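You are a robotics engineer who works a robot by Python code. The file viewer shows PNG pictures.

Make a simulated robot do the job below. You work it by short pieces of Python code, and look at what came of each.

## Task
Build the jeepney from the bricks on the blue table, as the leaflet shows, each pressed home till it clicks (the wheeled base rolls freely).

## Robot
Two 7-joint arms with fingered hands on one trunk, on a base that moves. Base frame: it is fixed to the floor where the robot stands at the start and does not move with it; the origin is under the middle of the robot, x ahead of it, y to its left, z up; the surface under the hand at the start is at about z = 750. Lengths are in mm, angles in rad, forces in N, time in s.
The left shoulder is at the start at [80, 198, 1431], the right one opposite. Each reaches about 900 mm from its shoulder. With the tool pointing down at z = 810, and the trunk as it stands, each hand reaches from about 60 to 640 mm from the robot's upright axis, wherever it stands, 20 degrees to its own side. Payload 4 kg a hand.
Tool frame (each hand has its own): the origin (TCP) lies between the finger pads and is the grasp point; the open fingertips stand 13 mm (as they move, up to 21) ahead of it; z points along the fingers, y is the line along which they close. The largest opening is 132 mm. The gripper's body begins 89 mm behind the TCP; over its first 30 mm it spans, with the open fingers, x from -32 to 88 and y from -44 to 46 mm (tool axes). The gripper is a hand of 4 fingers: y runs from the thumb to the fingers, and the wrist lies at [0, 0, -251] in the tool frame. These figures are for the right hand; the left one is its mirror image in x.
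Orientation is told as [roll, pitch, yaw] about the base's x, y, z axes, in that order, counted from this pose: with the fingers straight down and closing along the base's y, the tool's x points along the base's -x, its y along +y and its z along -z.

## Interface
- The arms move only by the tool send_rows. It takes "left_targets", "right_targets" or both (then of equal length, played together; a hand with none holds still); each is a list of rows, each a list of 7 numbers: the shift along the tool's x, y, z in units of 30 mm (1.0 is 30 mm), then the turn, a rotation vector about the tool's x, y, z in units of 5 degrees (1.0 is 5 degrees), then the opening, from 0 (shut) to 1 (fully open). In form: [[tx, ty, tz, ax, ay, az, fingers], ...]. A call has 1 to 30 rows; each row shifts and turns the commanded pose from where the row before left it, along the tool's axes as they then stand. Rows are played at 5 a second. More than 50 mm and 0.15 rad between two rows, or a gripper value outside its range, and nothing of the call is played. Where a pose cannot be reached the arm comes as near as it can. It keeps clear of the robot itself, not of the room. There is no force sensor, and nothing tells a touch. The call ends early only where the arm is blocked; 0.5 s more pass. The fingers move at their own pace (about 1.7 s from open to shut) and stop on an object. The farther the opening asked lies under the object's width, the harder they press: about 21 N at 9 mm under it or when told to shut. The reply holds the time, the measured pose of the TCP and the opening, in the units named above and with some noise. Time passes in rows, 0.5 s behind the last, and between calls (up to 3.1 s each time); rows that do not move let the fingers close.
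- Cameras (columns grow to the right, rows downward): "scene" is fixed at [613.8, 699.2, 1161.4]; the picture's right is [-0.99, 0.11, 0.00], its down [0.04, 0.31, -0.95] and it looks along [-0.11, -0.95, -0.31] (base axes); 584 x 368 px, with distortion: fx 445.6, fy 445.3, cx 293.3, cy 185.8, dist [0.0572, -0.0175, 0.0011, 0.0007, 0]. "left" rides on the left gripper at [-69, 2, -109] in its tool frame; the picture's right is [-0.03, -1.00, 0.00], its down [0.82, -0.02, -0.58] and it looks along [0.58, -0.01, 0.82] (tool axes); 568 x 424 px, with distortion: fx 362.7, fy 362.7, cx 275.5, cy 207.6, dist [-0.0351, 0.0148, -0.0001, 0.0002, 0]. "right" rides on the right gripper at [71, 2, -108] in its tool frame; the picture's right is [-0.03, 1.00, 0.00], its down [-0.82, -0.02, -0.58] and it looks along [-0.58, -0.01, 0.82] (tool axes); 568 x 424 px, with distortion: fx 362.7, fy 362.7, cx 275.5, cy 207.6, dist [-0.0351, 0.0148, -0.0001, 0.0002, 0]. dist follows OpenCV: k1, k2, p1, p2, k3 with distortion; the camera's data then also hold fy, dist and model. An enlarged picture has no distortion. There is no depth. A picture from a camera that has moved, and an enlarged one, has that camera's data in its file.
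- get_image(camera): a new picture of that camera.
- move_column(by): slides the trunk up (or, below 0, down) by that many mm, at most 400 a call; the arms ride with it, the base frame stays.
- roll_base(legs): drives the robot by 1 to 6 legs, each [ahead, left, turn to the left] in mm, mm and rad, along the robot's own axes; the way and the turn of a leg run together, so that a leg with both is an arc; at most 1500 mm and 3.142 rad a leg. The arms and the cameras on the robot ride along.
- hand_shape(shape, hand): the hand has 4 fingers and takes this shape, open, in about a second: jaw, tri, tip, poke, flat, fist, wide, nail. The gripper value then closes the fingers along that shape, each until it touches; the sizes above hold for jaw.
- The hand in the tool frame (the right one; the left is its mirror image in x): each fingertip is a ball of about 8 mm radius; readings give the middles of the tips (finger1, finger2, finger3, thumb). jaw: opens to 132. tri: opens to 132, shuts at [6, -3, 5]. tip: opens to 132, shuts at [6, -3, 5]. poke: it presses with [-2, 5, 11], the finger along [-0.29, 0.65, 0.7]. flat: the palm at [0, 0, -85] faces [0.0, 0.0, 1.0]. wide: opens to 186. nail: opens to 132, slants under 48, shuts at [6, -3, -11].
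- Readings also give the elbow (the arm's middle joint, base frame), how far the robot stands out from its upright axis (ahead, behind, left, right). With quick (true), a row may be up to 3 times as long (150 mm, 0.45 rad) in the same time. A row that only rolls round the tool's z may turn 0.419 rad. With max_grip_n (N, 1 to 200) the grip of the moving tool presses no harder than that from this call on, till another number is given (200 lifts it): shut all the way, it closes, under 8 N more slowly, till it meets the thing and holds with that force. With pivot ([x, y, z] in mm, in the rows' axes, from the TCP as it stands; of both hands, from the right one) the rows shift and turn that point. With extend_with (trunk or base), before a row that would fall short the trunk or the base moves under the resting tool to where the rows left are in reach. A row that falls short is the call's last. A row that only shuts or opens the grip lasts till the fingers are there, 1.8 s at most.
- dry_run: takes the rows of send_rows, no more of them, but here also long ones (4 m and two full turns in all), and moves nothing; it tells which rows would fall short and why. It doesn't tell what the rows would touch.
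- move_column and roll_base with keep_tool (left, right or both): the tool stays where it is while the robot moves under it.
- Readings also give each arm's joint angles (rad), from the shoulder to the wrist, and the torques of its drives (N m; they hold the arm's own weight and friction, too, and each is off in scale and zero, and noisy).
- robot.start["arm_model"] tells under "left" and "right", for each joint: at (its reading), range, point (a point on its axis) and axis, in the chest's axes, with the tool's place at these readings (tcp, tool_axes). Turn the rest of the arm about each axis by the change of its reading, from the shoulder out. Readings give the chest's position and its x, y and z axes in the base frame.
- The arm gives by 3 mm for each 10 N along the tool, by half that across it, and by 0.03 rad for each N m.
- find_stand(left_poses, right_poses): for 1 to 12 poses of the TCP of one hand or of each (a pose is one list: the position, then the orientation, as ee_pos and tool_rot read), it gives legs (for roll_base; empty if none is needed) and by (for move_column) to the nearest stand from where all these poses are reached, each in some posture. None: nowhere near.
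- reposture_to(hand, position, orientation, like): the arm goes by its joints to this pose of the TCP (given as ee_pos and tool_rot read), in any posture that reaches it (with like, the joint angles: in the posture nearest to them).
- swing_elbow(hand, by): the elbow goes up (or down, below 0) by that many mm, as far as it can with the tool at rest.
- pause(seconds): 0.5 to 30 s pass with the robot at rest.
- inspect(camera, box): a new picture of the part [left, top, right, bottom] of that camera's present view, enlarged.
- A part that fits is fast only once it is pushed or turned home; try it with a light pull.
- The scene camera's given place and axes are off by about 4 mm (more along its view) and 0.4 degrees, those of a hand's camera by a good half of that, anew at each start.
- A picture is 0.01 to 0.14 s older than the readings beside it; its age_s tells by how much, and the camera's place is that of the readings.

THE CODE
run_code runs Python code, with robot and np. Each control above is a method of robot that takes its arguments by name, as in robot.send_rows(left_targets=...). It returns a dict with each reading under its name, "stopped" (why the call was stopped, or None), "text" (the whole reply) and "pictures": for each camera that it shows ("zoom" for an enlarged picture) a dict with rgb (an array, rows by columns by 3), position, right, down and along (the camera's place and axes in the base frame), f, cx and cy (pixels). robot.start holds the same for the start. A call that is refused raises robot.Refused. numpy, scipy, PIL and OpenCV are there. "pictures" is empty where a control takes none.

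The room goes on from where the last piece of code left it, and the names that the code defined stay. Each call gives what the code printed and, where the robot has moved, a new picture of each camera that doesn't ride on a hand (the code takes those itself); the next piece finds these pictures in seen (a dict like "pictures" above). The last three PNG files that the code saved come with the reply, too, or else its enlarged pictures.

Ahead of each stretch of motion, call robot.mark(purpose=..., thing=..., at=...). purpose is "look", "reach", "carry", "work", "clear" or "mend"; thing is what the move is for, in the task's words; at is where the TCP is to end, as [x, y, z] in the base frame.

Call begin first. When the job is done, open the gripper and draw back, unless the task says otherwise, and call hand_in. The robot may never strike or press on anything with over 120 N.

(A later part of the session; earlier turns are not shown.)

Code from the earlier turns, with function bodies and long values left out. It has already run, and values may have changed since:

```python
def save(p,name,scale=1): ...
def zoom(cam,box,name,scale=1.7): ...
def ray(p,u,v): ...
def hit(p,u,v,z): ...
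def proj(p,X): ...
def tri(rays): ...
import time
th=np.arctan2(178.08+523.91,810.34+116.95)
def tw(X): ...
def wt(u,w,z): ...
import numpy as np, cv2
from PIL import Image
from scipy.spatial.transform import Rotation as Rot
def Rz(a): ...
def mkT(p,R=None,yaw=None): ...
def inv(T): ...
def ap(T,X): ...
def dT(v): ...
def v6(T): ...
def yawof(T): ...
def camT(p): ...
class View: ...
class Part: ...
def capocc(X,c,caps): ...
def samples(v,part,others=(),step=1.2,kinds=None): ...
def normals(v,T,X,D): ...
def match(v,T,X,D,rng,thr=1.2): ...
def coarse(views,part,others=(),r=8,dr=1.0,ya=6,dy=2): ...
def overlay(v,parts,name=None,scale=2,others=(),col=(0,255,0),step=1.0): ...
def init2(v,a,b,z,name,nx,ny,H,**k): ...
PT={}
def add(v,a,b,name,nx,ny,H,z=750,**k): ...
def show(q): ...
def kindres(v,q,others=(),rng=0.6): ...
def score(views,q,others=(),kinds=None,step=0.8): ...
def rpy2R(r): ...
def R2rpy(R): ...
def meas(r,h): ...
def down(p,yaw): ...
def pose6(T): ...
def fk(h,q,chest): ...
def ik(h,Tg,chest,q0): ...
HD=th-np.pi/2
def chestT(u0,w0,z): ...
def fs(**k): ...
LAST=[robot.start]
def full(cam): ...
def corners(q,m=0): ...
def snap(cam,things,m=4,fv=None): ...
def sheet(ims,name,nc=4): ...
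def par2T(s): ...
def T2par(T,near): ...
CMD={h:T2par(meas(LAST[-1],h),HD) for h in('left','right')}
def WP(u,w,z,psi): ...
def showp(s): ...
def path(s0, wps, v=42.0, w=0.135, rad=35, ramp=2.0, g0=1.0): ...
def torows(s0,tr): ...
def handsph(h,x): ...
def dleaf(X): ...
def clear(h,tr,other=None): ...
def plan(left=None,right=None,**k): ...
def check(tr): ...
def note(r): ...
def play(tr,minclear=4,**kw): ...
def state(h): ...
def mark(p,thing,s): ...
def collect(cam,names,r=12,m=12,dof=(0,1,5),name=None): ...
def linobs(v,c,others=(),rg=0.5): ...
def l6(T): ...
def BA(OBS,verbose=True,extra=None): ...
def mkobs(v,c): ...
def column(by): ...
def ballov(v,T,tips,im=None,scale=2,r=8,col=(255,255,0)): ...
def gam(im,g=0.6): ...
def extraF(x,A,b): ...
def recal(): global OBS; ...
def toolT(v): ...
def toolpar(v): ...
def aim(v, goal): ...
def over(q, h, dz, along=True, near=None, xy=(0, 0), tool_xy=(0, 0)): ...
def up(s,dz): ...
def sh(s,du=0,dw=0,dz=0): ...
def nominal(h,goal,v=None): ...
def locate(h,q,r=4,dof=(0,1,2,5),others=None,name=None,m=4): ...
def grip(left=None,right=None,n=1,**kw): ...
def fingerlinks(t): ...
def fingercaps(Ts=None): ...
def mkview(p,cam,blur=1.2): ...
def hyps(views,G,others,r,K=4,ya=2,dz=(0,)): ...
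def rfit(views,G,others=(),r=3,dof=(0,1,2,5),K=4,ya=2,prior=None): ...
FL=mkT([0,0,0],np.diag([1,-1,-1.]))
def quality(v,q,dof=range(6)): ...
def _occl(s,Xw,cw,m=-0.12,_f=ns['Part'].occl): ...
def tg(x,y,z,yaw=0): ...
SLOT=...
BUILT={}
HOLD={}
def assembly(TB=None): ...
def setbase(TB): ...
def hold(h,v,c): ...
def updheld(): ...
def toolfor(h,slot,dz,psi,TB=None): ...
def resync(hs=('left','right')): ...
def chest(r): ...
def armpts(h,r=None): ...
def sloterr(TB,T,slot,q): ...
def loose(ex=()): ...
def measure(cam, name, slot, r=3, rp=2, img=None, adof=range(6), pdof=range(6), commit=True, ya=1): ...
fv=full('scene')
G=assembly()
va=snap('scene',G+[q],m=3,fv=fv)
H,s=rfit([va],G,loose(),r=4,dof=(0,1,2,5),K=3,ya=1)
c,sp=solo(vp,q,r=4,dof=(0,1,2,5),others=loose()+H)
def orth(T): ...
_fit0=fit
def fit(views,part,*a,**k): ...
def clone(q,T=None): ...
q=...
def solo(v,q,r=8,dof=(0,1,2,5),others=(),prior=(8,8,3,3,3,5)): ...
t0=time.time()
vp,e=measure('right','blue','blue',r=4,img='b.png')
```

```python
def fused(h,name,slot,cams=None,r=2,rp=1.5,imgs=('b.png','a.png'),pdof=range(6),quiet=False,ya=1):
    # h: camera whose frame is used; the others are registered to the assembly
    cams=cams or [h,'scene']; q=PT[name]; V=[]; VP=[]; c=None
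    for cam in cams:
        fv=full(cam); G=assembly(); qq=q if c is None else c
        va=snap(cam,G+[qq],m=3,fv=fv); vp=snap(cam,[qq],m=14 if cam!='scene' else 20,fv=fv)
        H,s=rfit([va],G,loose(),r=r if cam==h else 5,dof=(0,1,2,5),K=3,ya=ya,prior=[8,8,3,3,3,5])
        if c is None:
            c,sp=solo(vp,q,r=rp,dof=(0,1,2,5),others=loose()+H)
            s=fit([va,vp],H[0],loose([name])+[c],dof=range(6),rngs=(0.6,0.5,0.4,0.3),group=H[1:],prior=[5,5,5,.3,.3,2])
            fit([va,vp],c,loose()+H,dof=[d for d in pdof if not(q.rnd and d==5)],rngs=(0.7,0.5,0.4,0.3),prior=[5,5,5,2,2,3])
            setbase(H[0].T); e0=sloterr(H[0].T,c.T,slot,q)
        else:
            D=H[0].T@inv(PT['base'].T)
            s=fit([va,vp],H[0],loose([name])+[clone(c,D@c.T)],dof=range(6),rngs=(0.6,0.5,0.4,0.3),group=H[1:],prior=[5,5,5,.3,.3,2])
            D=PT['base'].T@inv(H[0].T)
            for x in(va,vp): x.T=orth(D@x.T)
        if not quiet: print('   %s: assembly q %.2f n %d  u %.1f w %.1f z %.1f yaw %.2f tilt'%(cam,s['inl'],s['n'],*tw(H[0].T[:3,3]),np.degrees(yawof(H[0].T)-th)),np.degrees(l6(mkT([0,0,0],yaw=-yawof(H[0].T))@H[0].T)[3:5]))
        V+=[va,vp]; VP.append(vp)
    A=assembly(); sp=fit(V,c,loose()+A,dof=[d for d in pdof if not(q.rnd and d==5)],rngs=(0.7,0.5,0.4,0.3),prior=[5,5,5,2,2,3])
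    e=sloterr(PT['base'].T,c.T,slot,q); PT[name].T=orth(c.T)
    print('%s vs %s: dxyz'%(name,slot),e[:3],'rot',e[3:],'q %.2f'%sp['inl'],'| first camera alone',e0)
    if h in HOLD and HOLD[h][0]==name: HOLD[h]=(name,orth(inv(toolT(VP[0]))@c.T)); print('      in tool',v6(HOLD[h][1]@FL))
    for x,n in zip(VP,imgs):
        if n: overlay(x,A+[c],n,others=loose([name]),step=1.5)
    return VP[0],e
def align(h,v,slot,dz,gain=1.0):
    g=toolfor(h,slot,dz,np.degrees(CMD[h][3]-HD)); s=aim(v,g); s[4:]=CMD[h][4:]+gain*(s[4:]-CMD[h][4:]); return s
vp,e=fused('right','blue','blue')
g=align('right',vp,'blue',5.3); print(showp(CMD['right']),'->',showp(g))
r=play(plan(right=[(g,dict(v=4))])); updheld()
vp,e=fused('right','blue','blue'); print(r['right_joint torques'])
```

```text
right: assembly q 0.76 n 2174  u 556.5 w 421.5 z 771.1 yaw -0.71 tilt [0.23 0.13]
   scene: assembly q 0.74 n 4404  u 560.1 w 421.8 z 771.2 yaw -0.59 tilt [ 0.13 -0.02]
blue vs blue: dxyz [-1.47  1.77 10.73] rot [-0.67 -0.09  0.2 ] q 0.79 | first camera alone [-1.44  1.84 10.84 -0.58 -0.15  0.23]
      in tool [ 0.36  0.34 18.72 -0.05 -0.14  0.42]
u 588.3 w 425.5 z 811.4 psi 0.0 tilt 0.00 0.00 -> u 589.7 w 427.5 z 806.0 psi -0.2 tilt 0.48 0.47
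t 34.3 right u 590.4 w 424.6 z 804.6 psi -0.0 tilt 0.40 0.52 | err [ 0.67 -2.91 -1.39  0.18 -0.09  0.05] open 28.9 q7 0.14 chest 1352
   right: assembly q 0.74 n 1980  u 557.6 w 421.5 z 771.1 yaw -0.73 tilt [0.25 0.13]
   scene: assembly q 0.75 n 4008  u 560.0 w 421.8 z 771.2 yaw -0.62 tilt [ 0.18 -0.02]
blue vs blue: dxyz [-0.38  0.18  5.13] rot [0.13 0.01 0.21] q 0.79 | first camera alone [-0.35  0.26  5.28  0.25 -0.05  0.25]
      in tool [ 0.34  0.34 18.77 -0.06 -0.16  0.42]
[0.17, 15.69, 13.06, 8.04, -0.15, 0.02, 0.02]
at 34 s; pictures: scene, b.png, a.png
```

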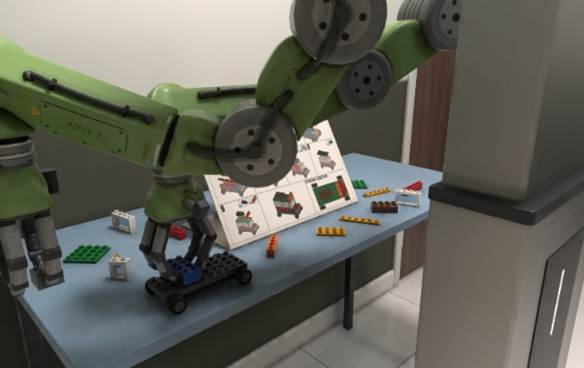

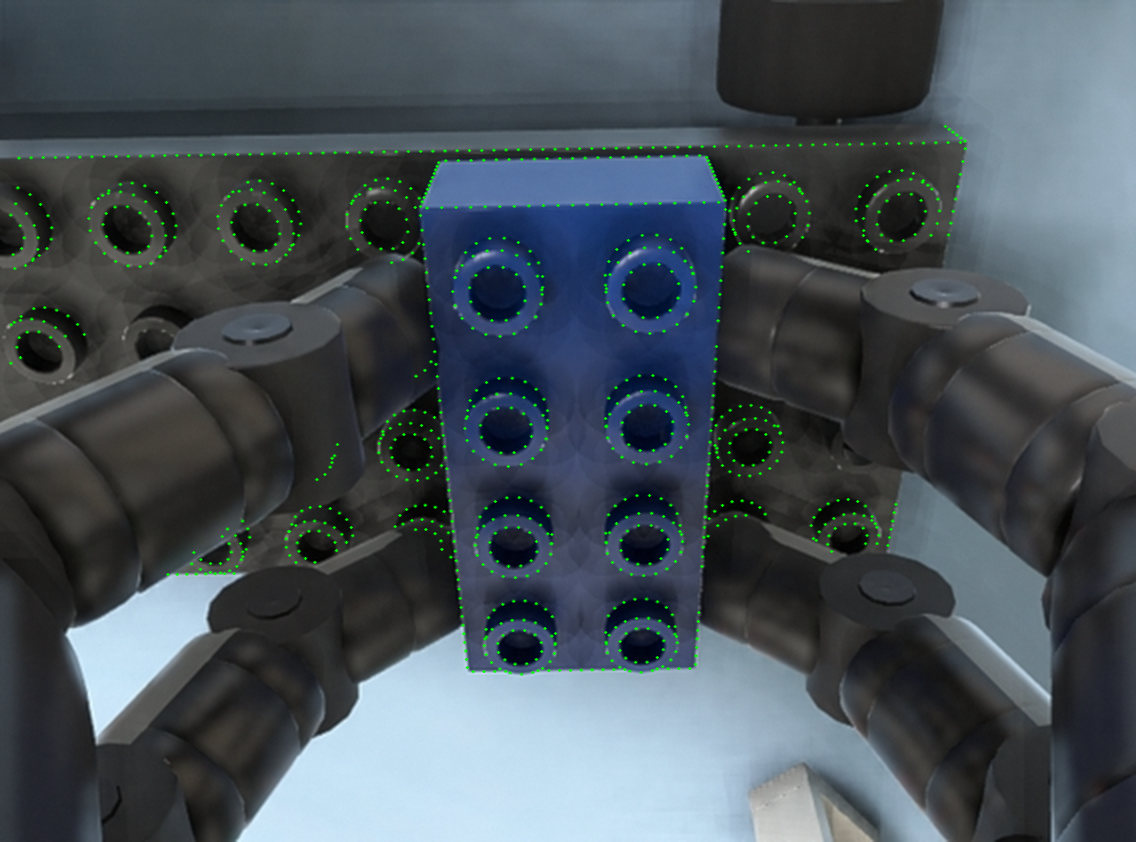

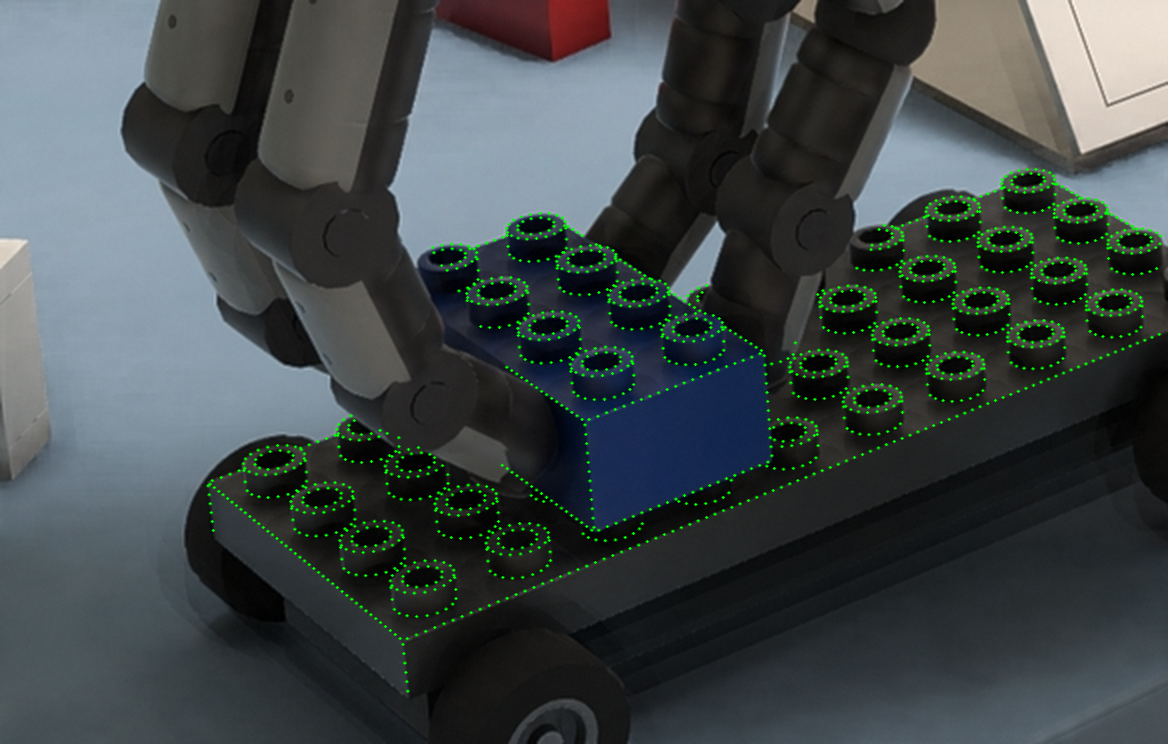

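```python
def force(h,r0,r=None):
    # upward force on the hand, from the change of the drive torques
    r=r or LAST[-1]; q=np.array(r[h+'_joint angles']); ch=chest(r); T,_=fk(h,q,ch)
    J=np.array([(fk(h,q+np.eye(7)[k]*1e-4,ch)[0][:3,3]-T[:3,3])/1e-4/1000 for k in range(7)])
    d=np.array(r[h+'_joint torques'])-np.array(r0[h+'_joint torques']); F=-np.linalg.lstsq(J,d,rcond=None)[0]
    return tw(F)
R_0=LAST[-1]
g=align('right',vp,'blue',4.2,0.5); g0=up(g,-4.2)
mark('work','blue 2x4 brick (press home)',g0)
r=play(plan(right=[(g,dict(v=2,r=0)),(up(g0,-1.5),dict(v=2))])); updheld(); print('F',force('right',R_0),r['right_fingertips'])
vp,e=fused('right','blue','blue')
```

```text
t 35.8 right u 591.3 w 425.7 z 802.6 psi -0.5 tilt 0.36 0.48 | err [ 1.23 -1.96  3.24 -0.06 -0.08  0.05] open 29.4 q7 0.14 chest 1352
F [-0.68 -1.16  7.99] [[17.7, 20.9, 4.3], [-18.1, 20.2, 4.0], [-18.4, -21.8, 4.0], [18.2, -21.1, 3.7]]
   right: assembly q 0.74 n 1891  u 557.8 w 421.8 z 771.6 yaw -0.70 tilt [0.23 0.1 ]
   scene: assembly q 0.74 n 3935  u 560.8 w 421.8 z 771.3 yaw -0.64 tilt [ 0.22 -0.02]
blue vs blue: dxyz [0.02 0.06 3.34] rot [ 0.24 -0.1  -0.02] q 0.77 | first camera alone [ 0.05  0.06  3.37  0.28 -0.08 -0.01]
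      in tool [ 0.43  0.32 18.15 -0.04  0.07  0.21]
at 36 s; pictures: scene, b.png, a.png
```

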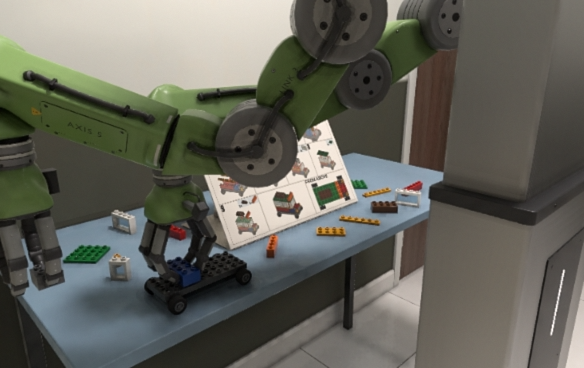

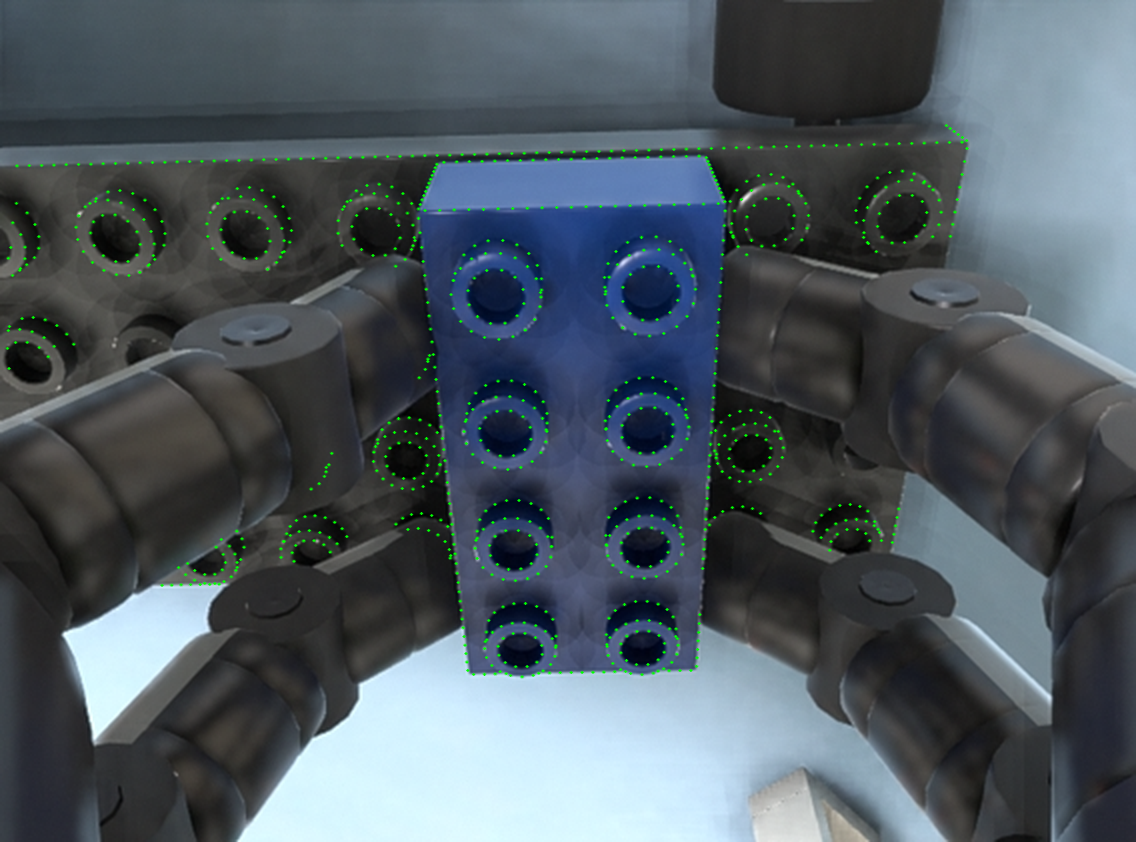

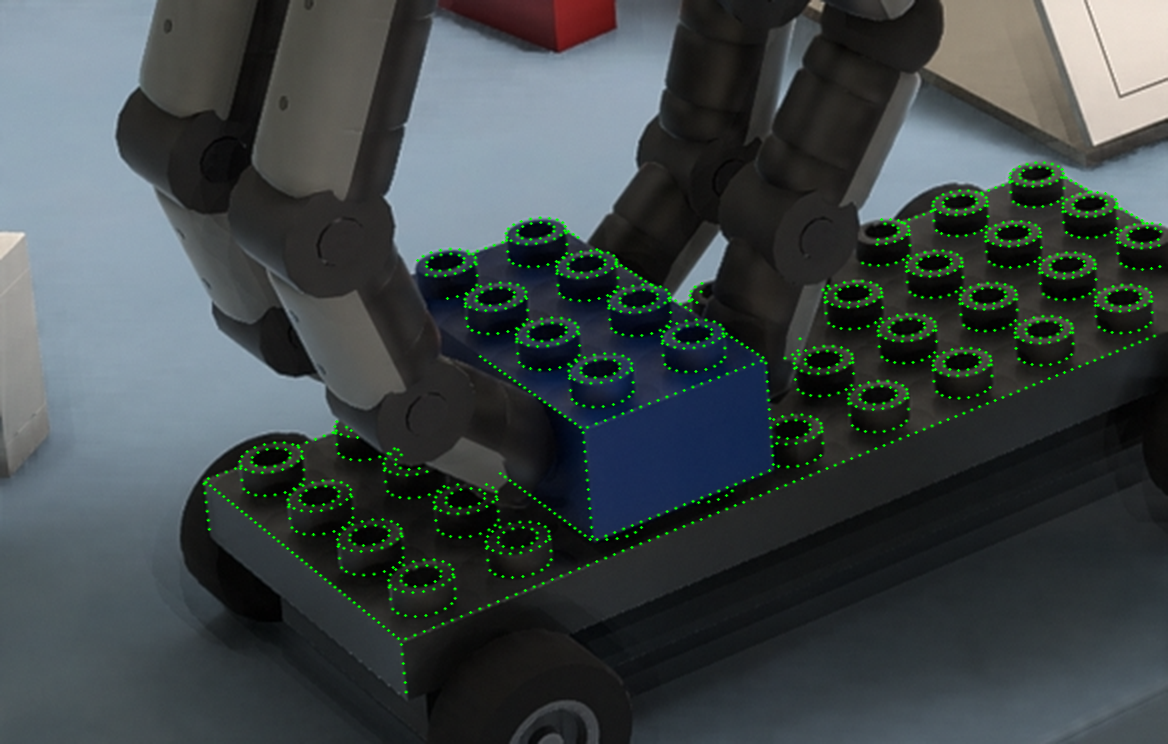

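```python
r=play(plan(right=[(up(g0,-6.5),dict(v=2))])); updheld(); print('F',force('right',R_0),r['right_fingertips'])
vp,e=fused('right','blue','blue')
```

```text
t 37.1 right u 593.0 w 425.3 z 801.5 psi -0.5 tilt 0.42 0.10 | err [ 2.89 -2.34  7.14 -0.07 -0.01 -0.33] open 29.7 q7 0.13 chest 1352
F [-0.95 -3.8  16.5 ] [[17.7, 20.9, 4.3], [-17.8, 20.2, 4.5], [-18.4, -21.8, 4.0], [18.2, -21.1, 3.7]]
   right: assembly q 0.73 n 1843  u 560.6 w 421.1 z 771.1 yaw -0.77 tilt [0.24 0.15]
   scene: assembly q 0.74 n 3884  u 562.5 w 421.9 z 771.2 yaw -0.65 tilt [ 0.22 -0.02]
blue vs blue: dxyz [0.02 0.06 3.02] rot [ 0.4  -0.48 -0.02] q 0.77 | first camera alone [ 0.07  0.05  3.03  0.41 -0.52 -0.  ]
      in tool [ 0.59  0.29 17.64 -0.14  0.19  0.25]
at 37 s; pictures: scene, b.png, a.png
```

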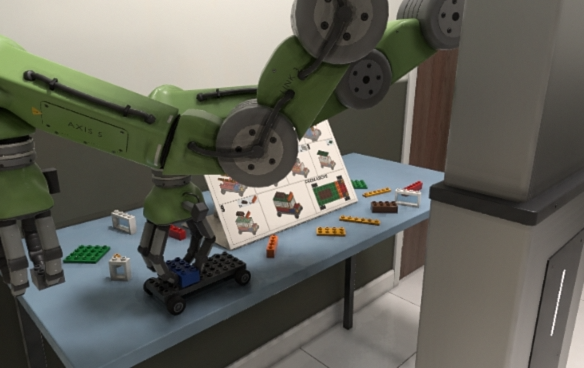

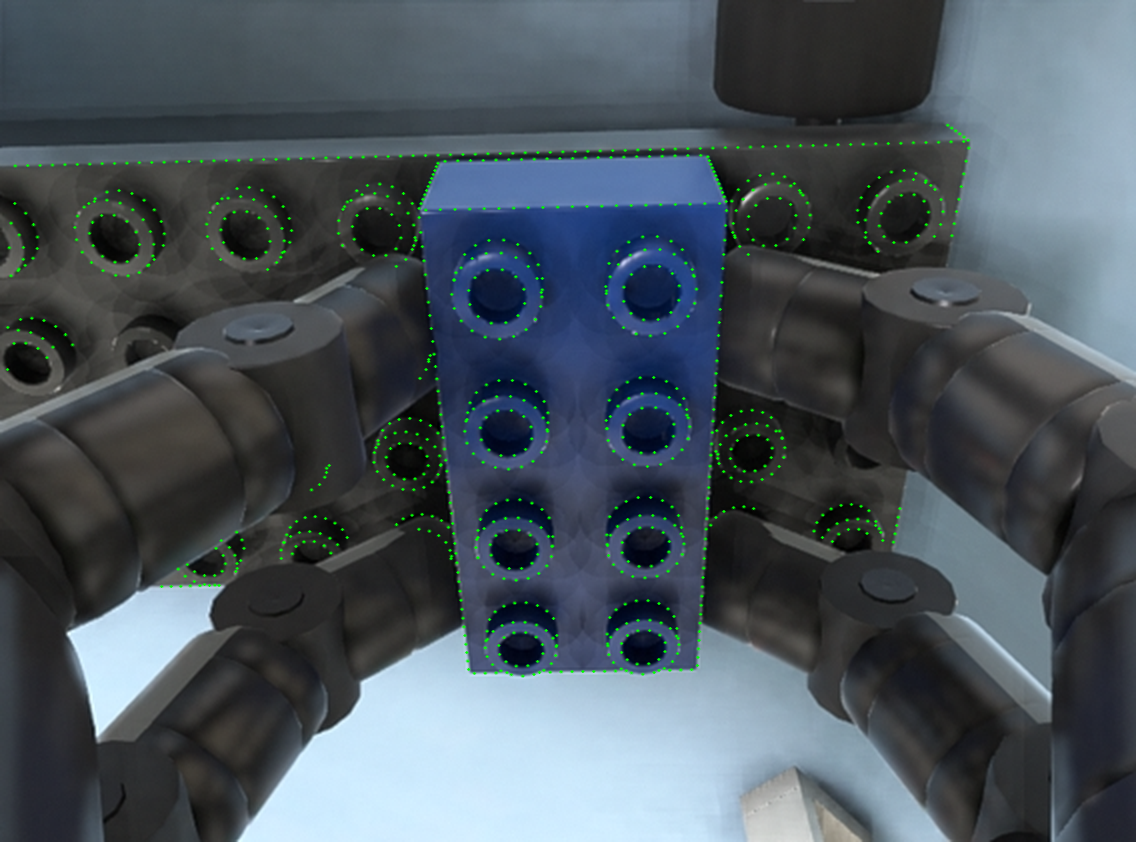

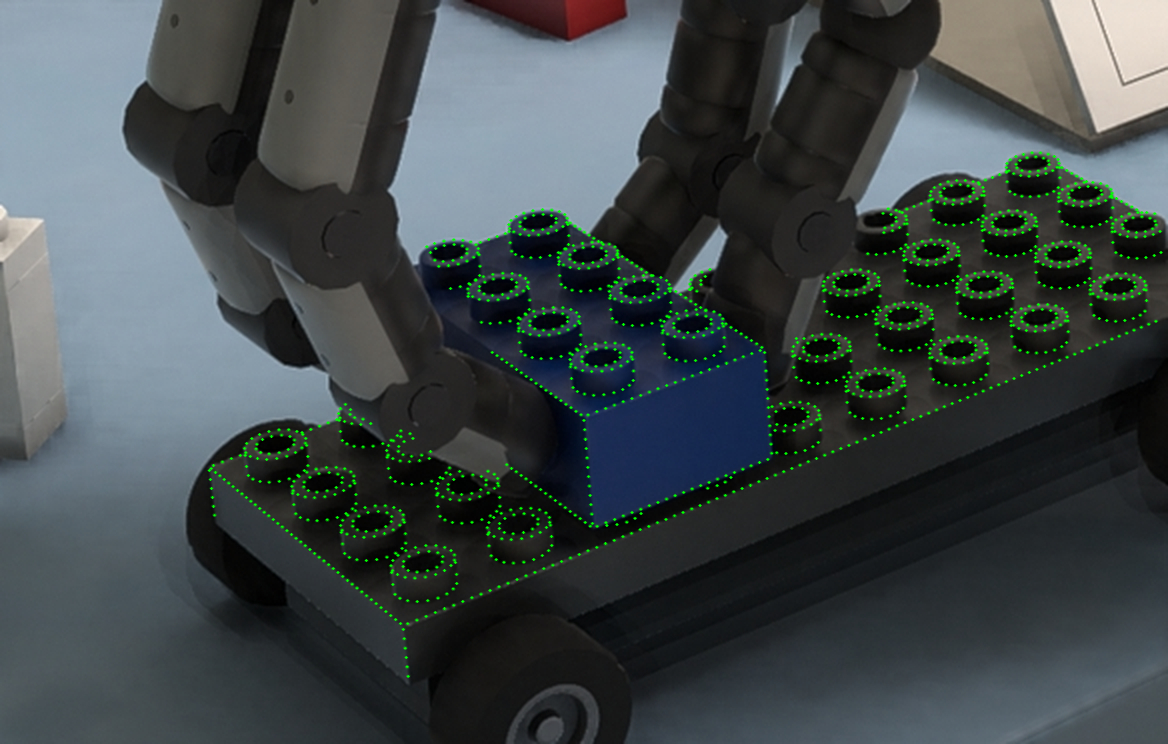

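```python
r=play(plan(right=[(up(g0,-12),dict(v=2.5))])); updheld(); print('F',force('right',R_0),r['right_fingertips'])
vp,e=fused('right','blue','blue',r=4)
```

```text
t 38.4 right u 593.0 w 425.7 z 799.6 psi -0.5 tilt 0.49 0.01 | err [ 2.87 -1.98 10.74 -0.07  0.06 -0.42] open 30.3 q7 0.12 chest 1352
F [-0.51 -3.23 22.82] [[17.7, 20.9, 4.3], [-17.9, 21.3, 4.1], [-17.8, -20.0, 3.9], [18.0, -19.8, 3.2]]
   right: assembly q 0.73 n 1740  u 560.6 w 421.0 z 770.7 yaw -0.72 tilt [0.18 0.14]
   scene: assembly q 0.73 n 3864  u 564.5 w 421.8 z 771.2 yaw -0.60 tilt [ 0.14 -0.02]
blue vs blue: dxyz [0.01 0.05 1.54] rot [ 0.45 -0.41 -0.02] q 0.78 | first camera alone [ 0.08 -0.02  1.48  0.41 -0.47  0.02]
      in tool [ 0.59  0.44 17.17  0.01  0.22  0.27]
at 38 s; pictures: scene, b.png, a.png
```

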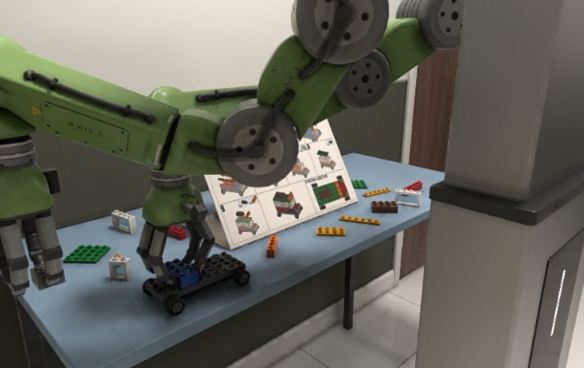

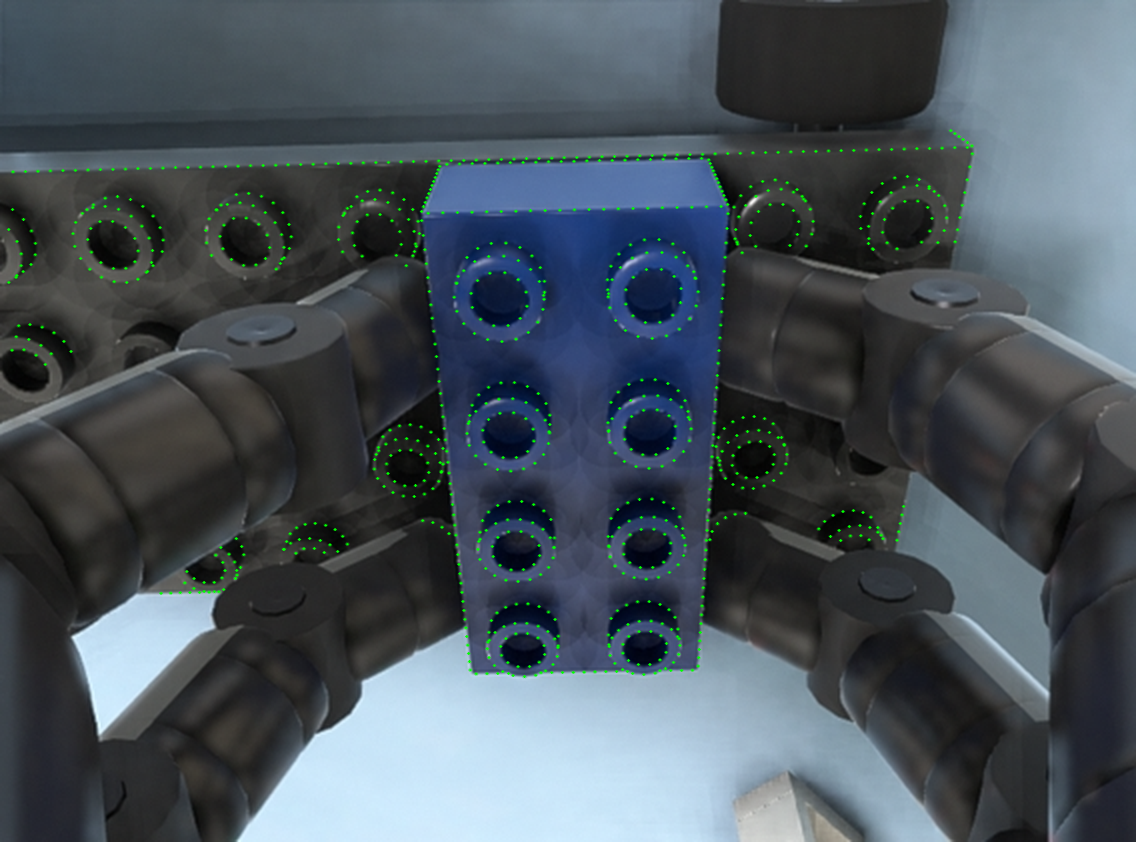

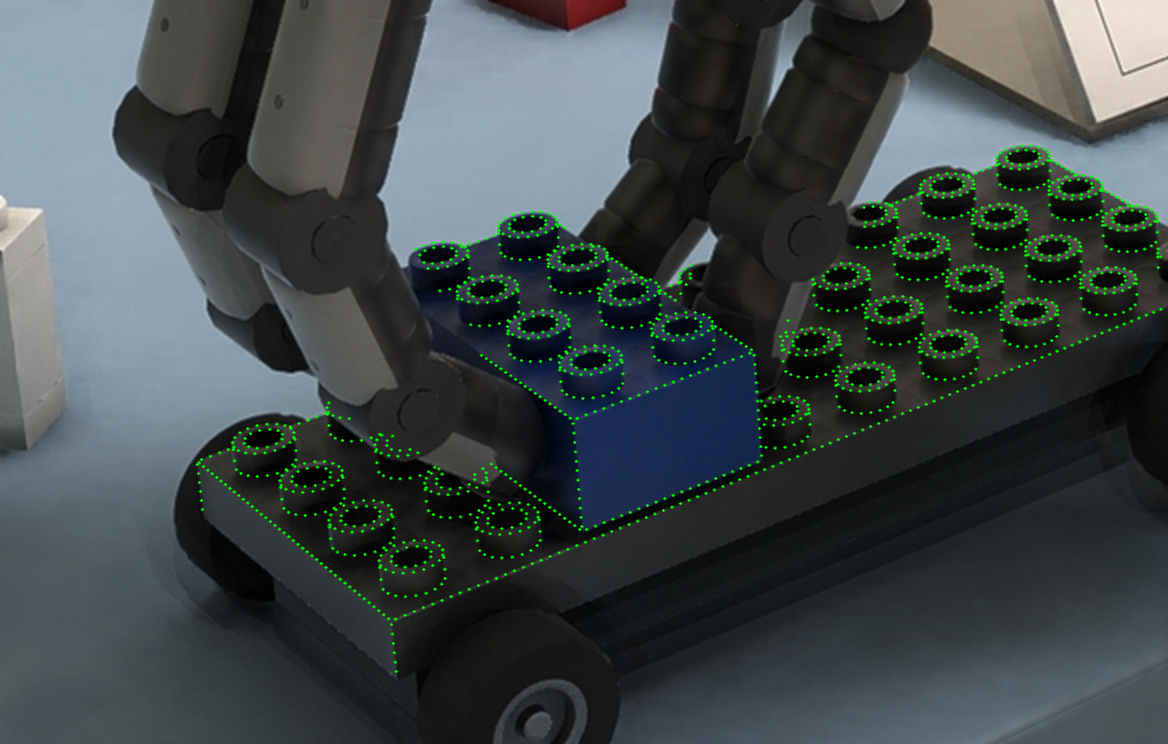

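```python
r=play(plan(right=[(up(g0,-17),dict(v=2.5))])); updheld(); print('F',force('right',R_0),r['right_fingertips'])
vp,e=fused('right','blue','blue',r=4)
```

```text
t 39.4 right u 595.9 w 425.1 z 798.1 psi -0.5 tilt 0.65 -0.01 | err [ 5.79 -2.52 14.24 -0.07  0.22 -0.44] open 31.0 q7 0.12 chest 1352
F [-3.1  -6.83 35.47] [[17.7, 20.9, 4.3], [-17.9, 21.3, 4.1], [-17.8, -20.0, 3.9], [19.3, -20.5, 3.8]]
   right: assembly q 0.57 n 1711  u 562.9 w 421.2 z 772.1 yaw -0.63 tilt [-0.07  0.49]
   scene: assembly q 0.73 n 3696  u 566.2 w 422.1 z 771.1 yaw -0.63 tilt [0.07 0.02]
blue vs blue: dxyz [ 0.48 -0.01  2.03] rot [ 0.51 -0.27  0.03] q 0.61 | first camera alone [ 0.58  0.27  2.51  0.8  -0.53  0.05]
      in tool [ 0.3   0.51 17.41  0.53  0.07  0.27]
at 40 s; pictures: scene, b.png, a.png
```

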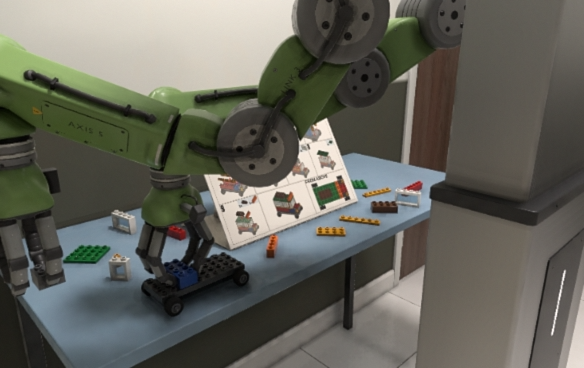

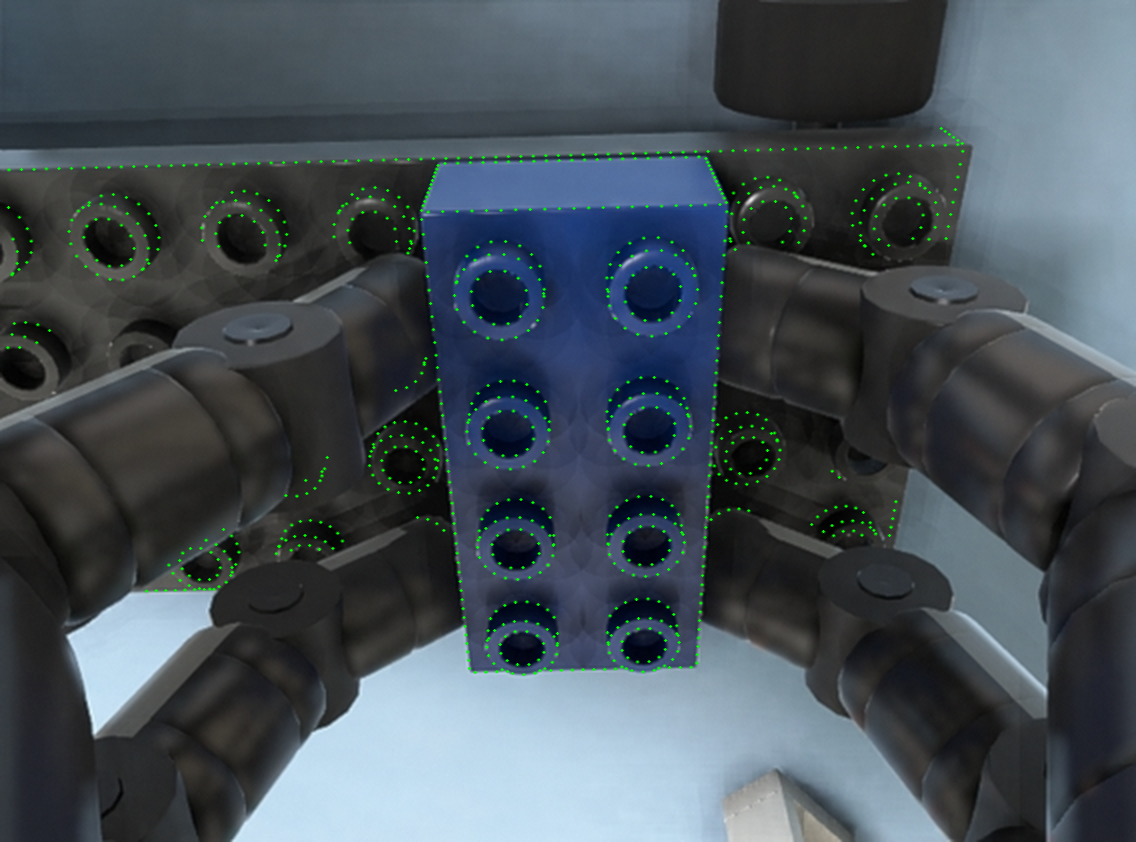

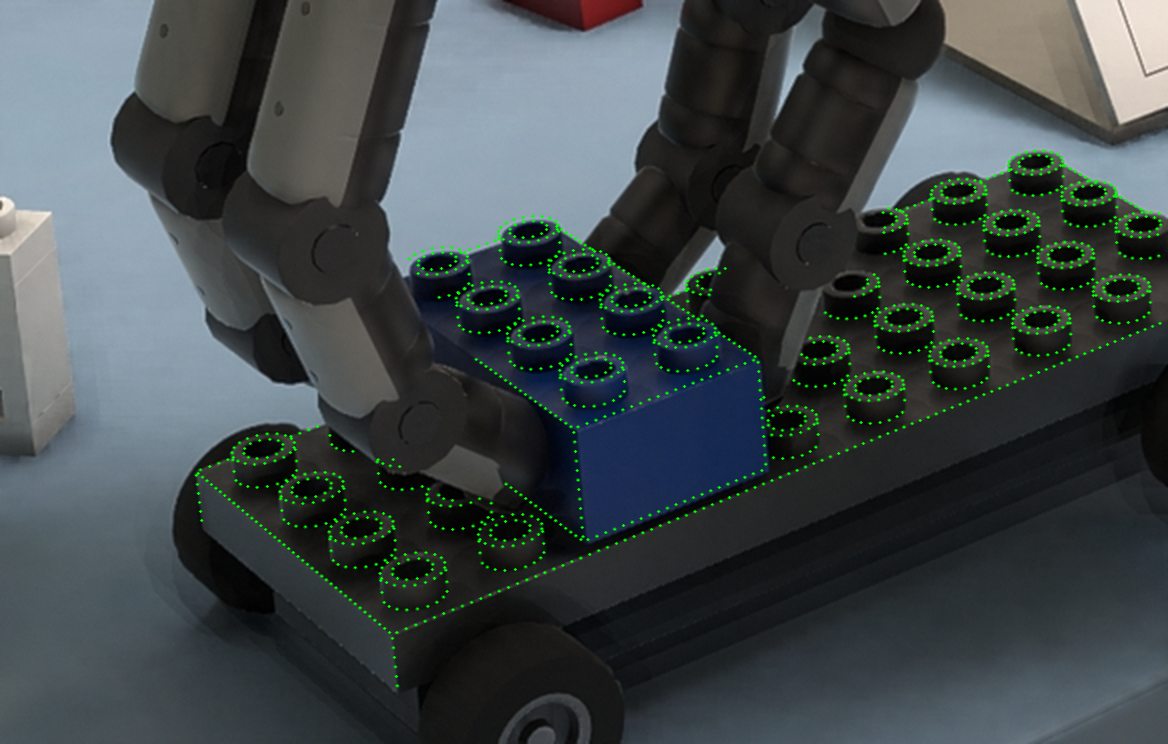

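```python
def rfit(views,G,others=(),r=3,dof=(0,1,2,5),K=3,ya=2,prior=None,dzs=(0,-1.8,1.8),good=0.70):
    G=[clone(q) for q in G]; rel=[orth(inv(G[0].T)@q.T) for q in G]; rnd=G[0].rnd and len(G)==1; best=None; T0=G[0].T.copy()
    dof=[d for d in dof if not(rnd and d==5)]; ray=T0[:3,3]-views[0].T[:3,3]; ray=ray/abs(ray[2])
    for dz in (dzs if 2 in dof else (0,)):
        T1=T0.copy(); T1[:3,3]-=ray*dz; G1=[clone(q,T1@Tr) for q,Tr in zip(G,rel)]
        for T in hyps(views,G1,others,r,K if dz==0 else 2,0 if rnd else ya):
            H=[clone(q,T@Tr) for q,Tr in zip(G,rel)]
            try: s=fit(views,H[0],others,dof=dof,rngs=(1.0,0.8,0.6,0.5,0.4,0.3),group=H[1:],prior=prior,step=1.3 if len(G)>1 or G[0].nx>6 else 1.0)
            except Exception as e: continue
            if best is None or s['inl']>best[1]['inl']: best=(H,s)
        if best and best[1]['inl']>=good+0.04: break
    return best
t0=time.time(); vp,e=fused('right','blue','blue',r=3); print(time.time()-t0)
def closeup(cam,pts,name,g=0.6,scale=2):
    v=snap(cam,[np.array(pts)]); Image.fromarray(gam(v.rgb,g)).resize((int(v.w*scale),int(v.h*scale)),Image.LANCZOS).save(name); return v
_=closeup('scene',ap(PT['base'].T,[[16,32,9.6],[60,32,9.6],[48,0,30]]),'c.png')
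```

```text
right: assembly q 0.70 n 1745  u 563.5 w 420.8 z 773.2 yaw -0.63 tilt [0.04 0.32]
   scene: assembly q 0.73 n 3688  u 566.3 w 422.0 z 771.1 yaw -0.63 tilt [0.1 0. ]
blue vs blue: dxyz [-0.09 -0.04  1.33] rot [ 0.67 -0.15 -0.03] q 0.79 | first camera alone [-0.02 -0.03  1.37  0.69 -0.3   0.02]
      in tool [ 0.58  0.51 16.98  0.49  0.34  0.33]
21.192251920700073
at 40 s; pictures: b.png, a.png, c.png
```

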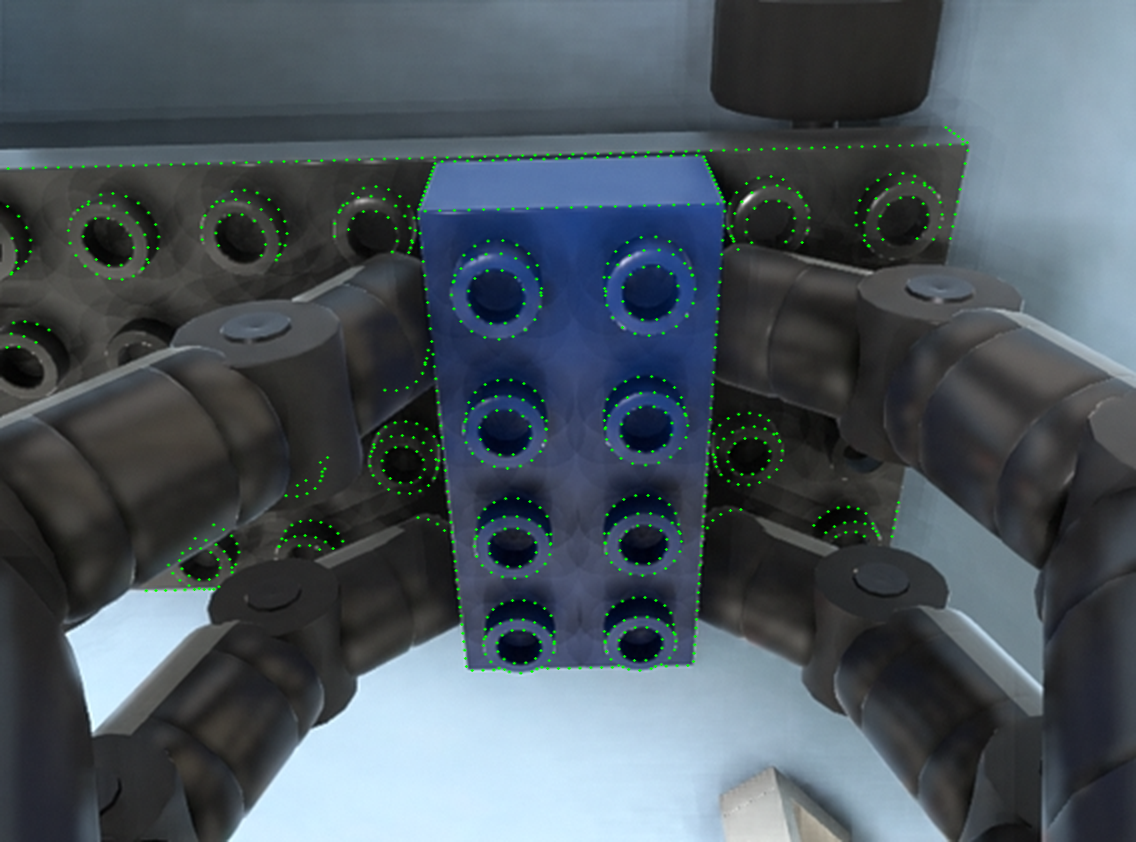

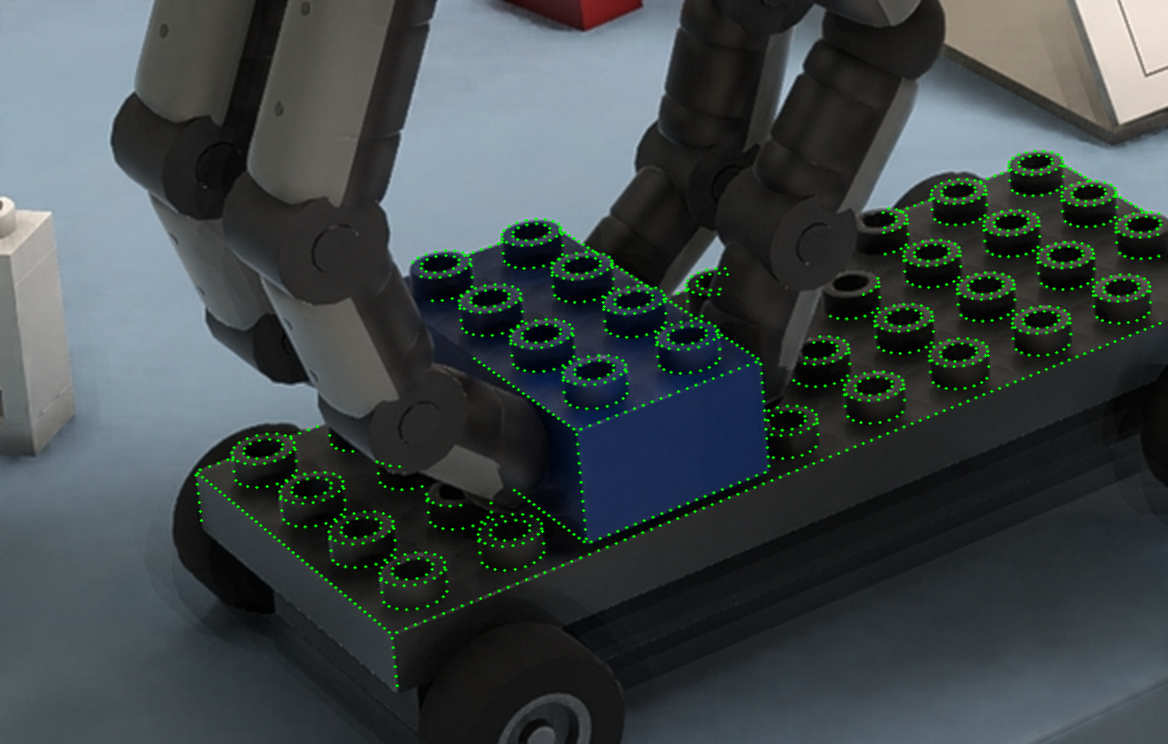

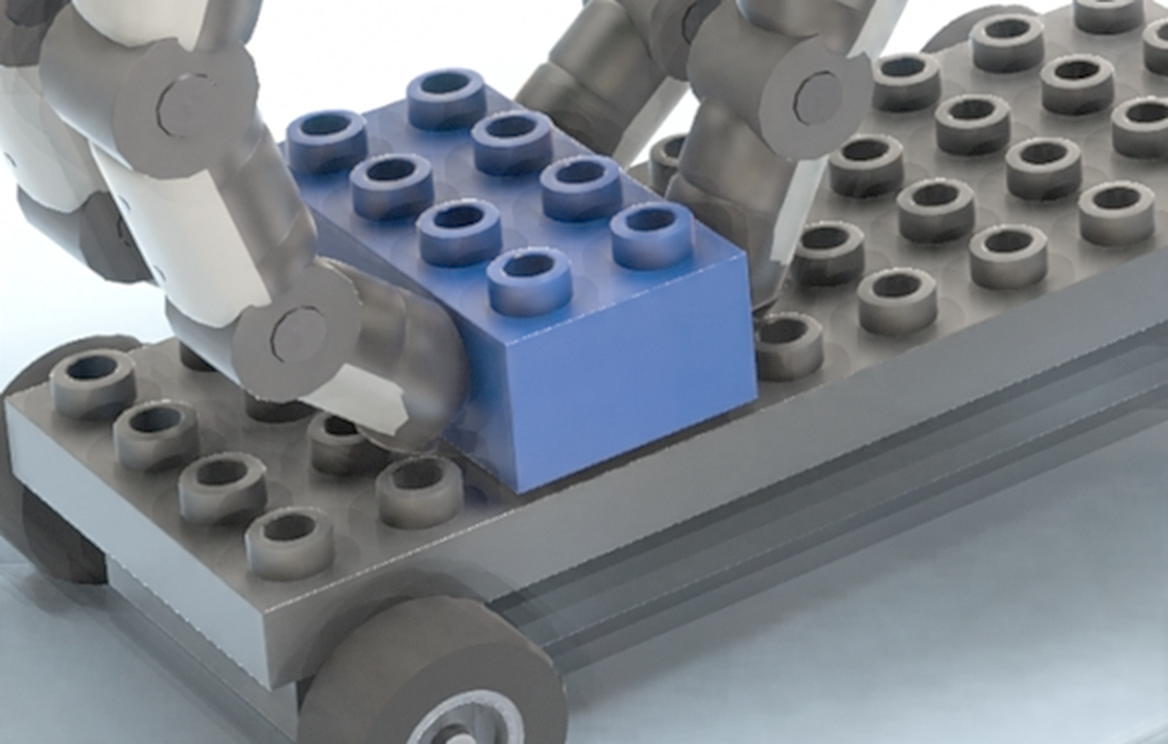

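```python
mark('work','blue 2x4 brick (grip higher and press home)',g0)
r=play(plan(right=[(up(g0,-0.5),dict(v=6,r=0)),(up(g0,-0.5),dict(g=37/132,r=0)),(up(g0,-0.4),dict(v=0.1,r=0)),(up(g0,6.2),dict(v=5))])); print(r['right_fingertips'])
del HOLD['right']; BUILT['blue']=SLOT['blue']@mkT([0,0,1.3]); 
def relocate(cam,r=6,img=None,commit=True,ya=1,ex=()):
    G=assembly(); va=snap(cam,G,m=3+r/2); H,s=rfit([va],G,loose(ex),r=r,dof=(0,1,2,5),K=3,ya=ya,prior=[8,8,3,3,3,5])
    s=fit([va],H[0],loose(ex),dof=range(6),rngs=(0.6,0.5,0.4,0.3),group=H[1:],prior=[5,5,5,.3,.3,2])
    print('   %s: assembly q %.2f n %d  u %.1f w %.1f z %.1f yaw %.2f tilt'%(cam,s['inl'],s['n'],*tw(H[0].T[:3,3]),np.degrees(yawof(H[0].T)-th)),np.degrees(l6(mkT([0,0,0],yaw=-yawof(H[0].T))@H[0].T)[3:5]))
    if commit: setbase(H[0].T)
    if img: overlay(va,H,img,others=loose(ex),step=1.5)
    return va
va=relocate('right',r=7); del BUILT['blue']
vp,e=fused('right','blue','blue'); print(v6(inv(toolT(vp))@PT['blue'].T@FL))
```

```text
t 42.0 right u 589.6 w 425.8 z 806.1 psi -0.5 tilt 0.37 0.56 | err [-0.47 -1.87 -0.96 -0.06 -0.07  0.13] open 35.0 q7 0.14 chest 1352
[[18.2, 24.2, 4.2], [-18.5, 24.3, 3.9], [-18.7, -22.4, 4.2], [18.3, -23.5, 3.9]]
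   right: assembly q 0.74 n 2089  u 557.3 w 422.2 z 771.7 yaw -0.84 tilt [0.39 0.14]
   right: assembly q 0.68 n 2363  u 557.4 w 422.1 z 771.8 yaw -0.73 tilt [0.21 0.11]
   scene: assembly q 0.74 n 4014  u 559.8 w 421.8 z 771.2 yaw -0.63 tilt [ 0.14 -0.  ]
blue vs blue: dxyz [0.   0.06 1.43] rot [ 0.57 -0.03 -0.02] q 0.77 | first camera alone [ 0.05 -0.03  1.35  0.48 -0.07 -0.03]
[ 0.93  0.49 23.49 -0.15  0.33  0.14]
at 42 s; pictures: scene, b.png, a.png
```

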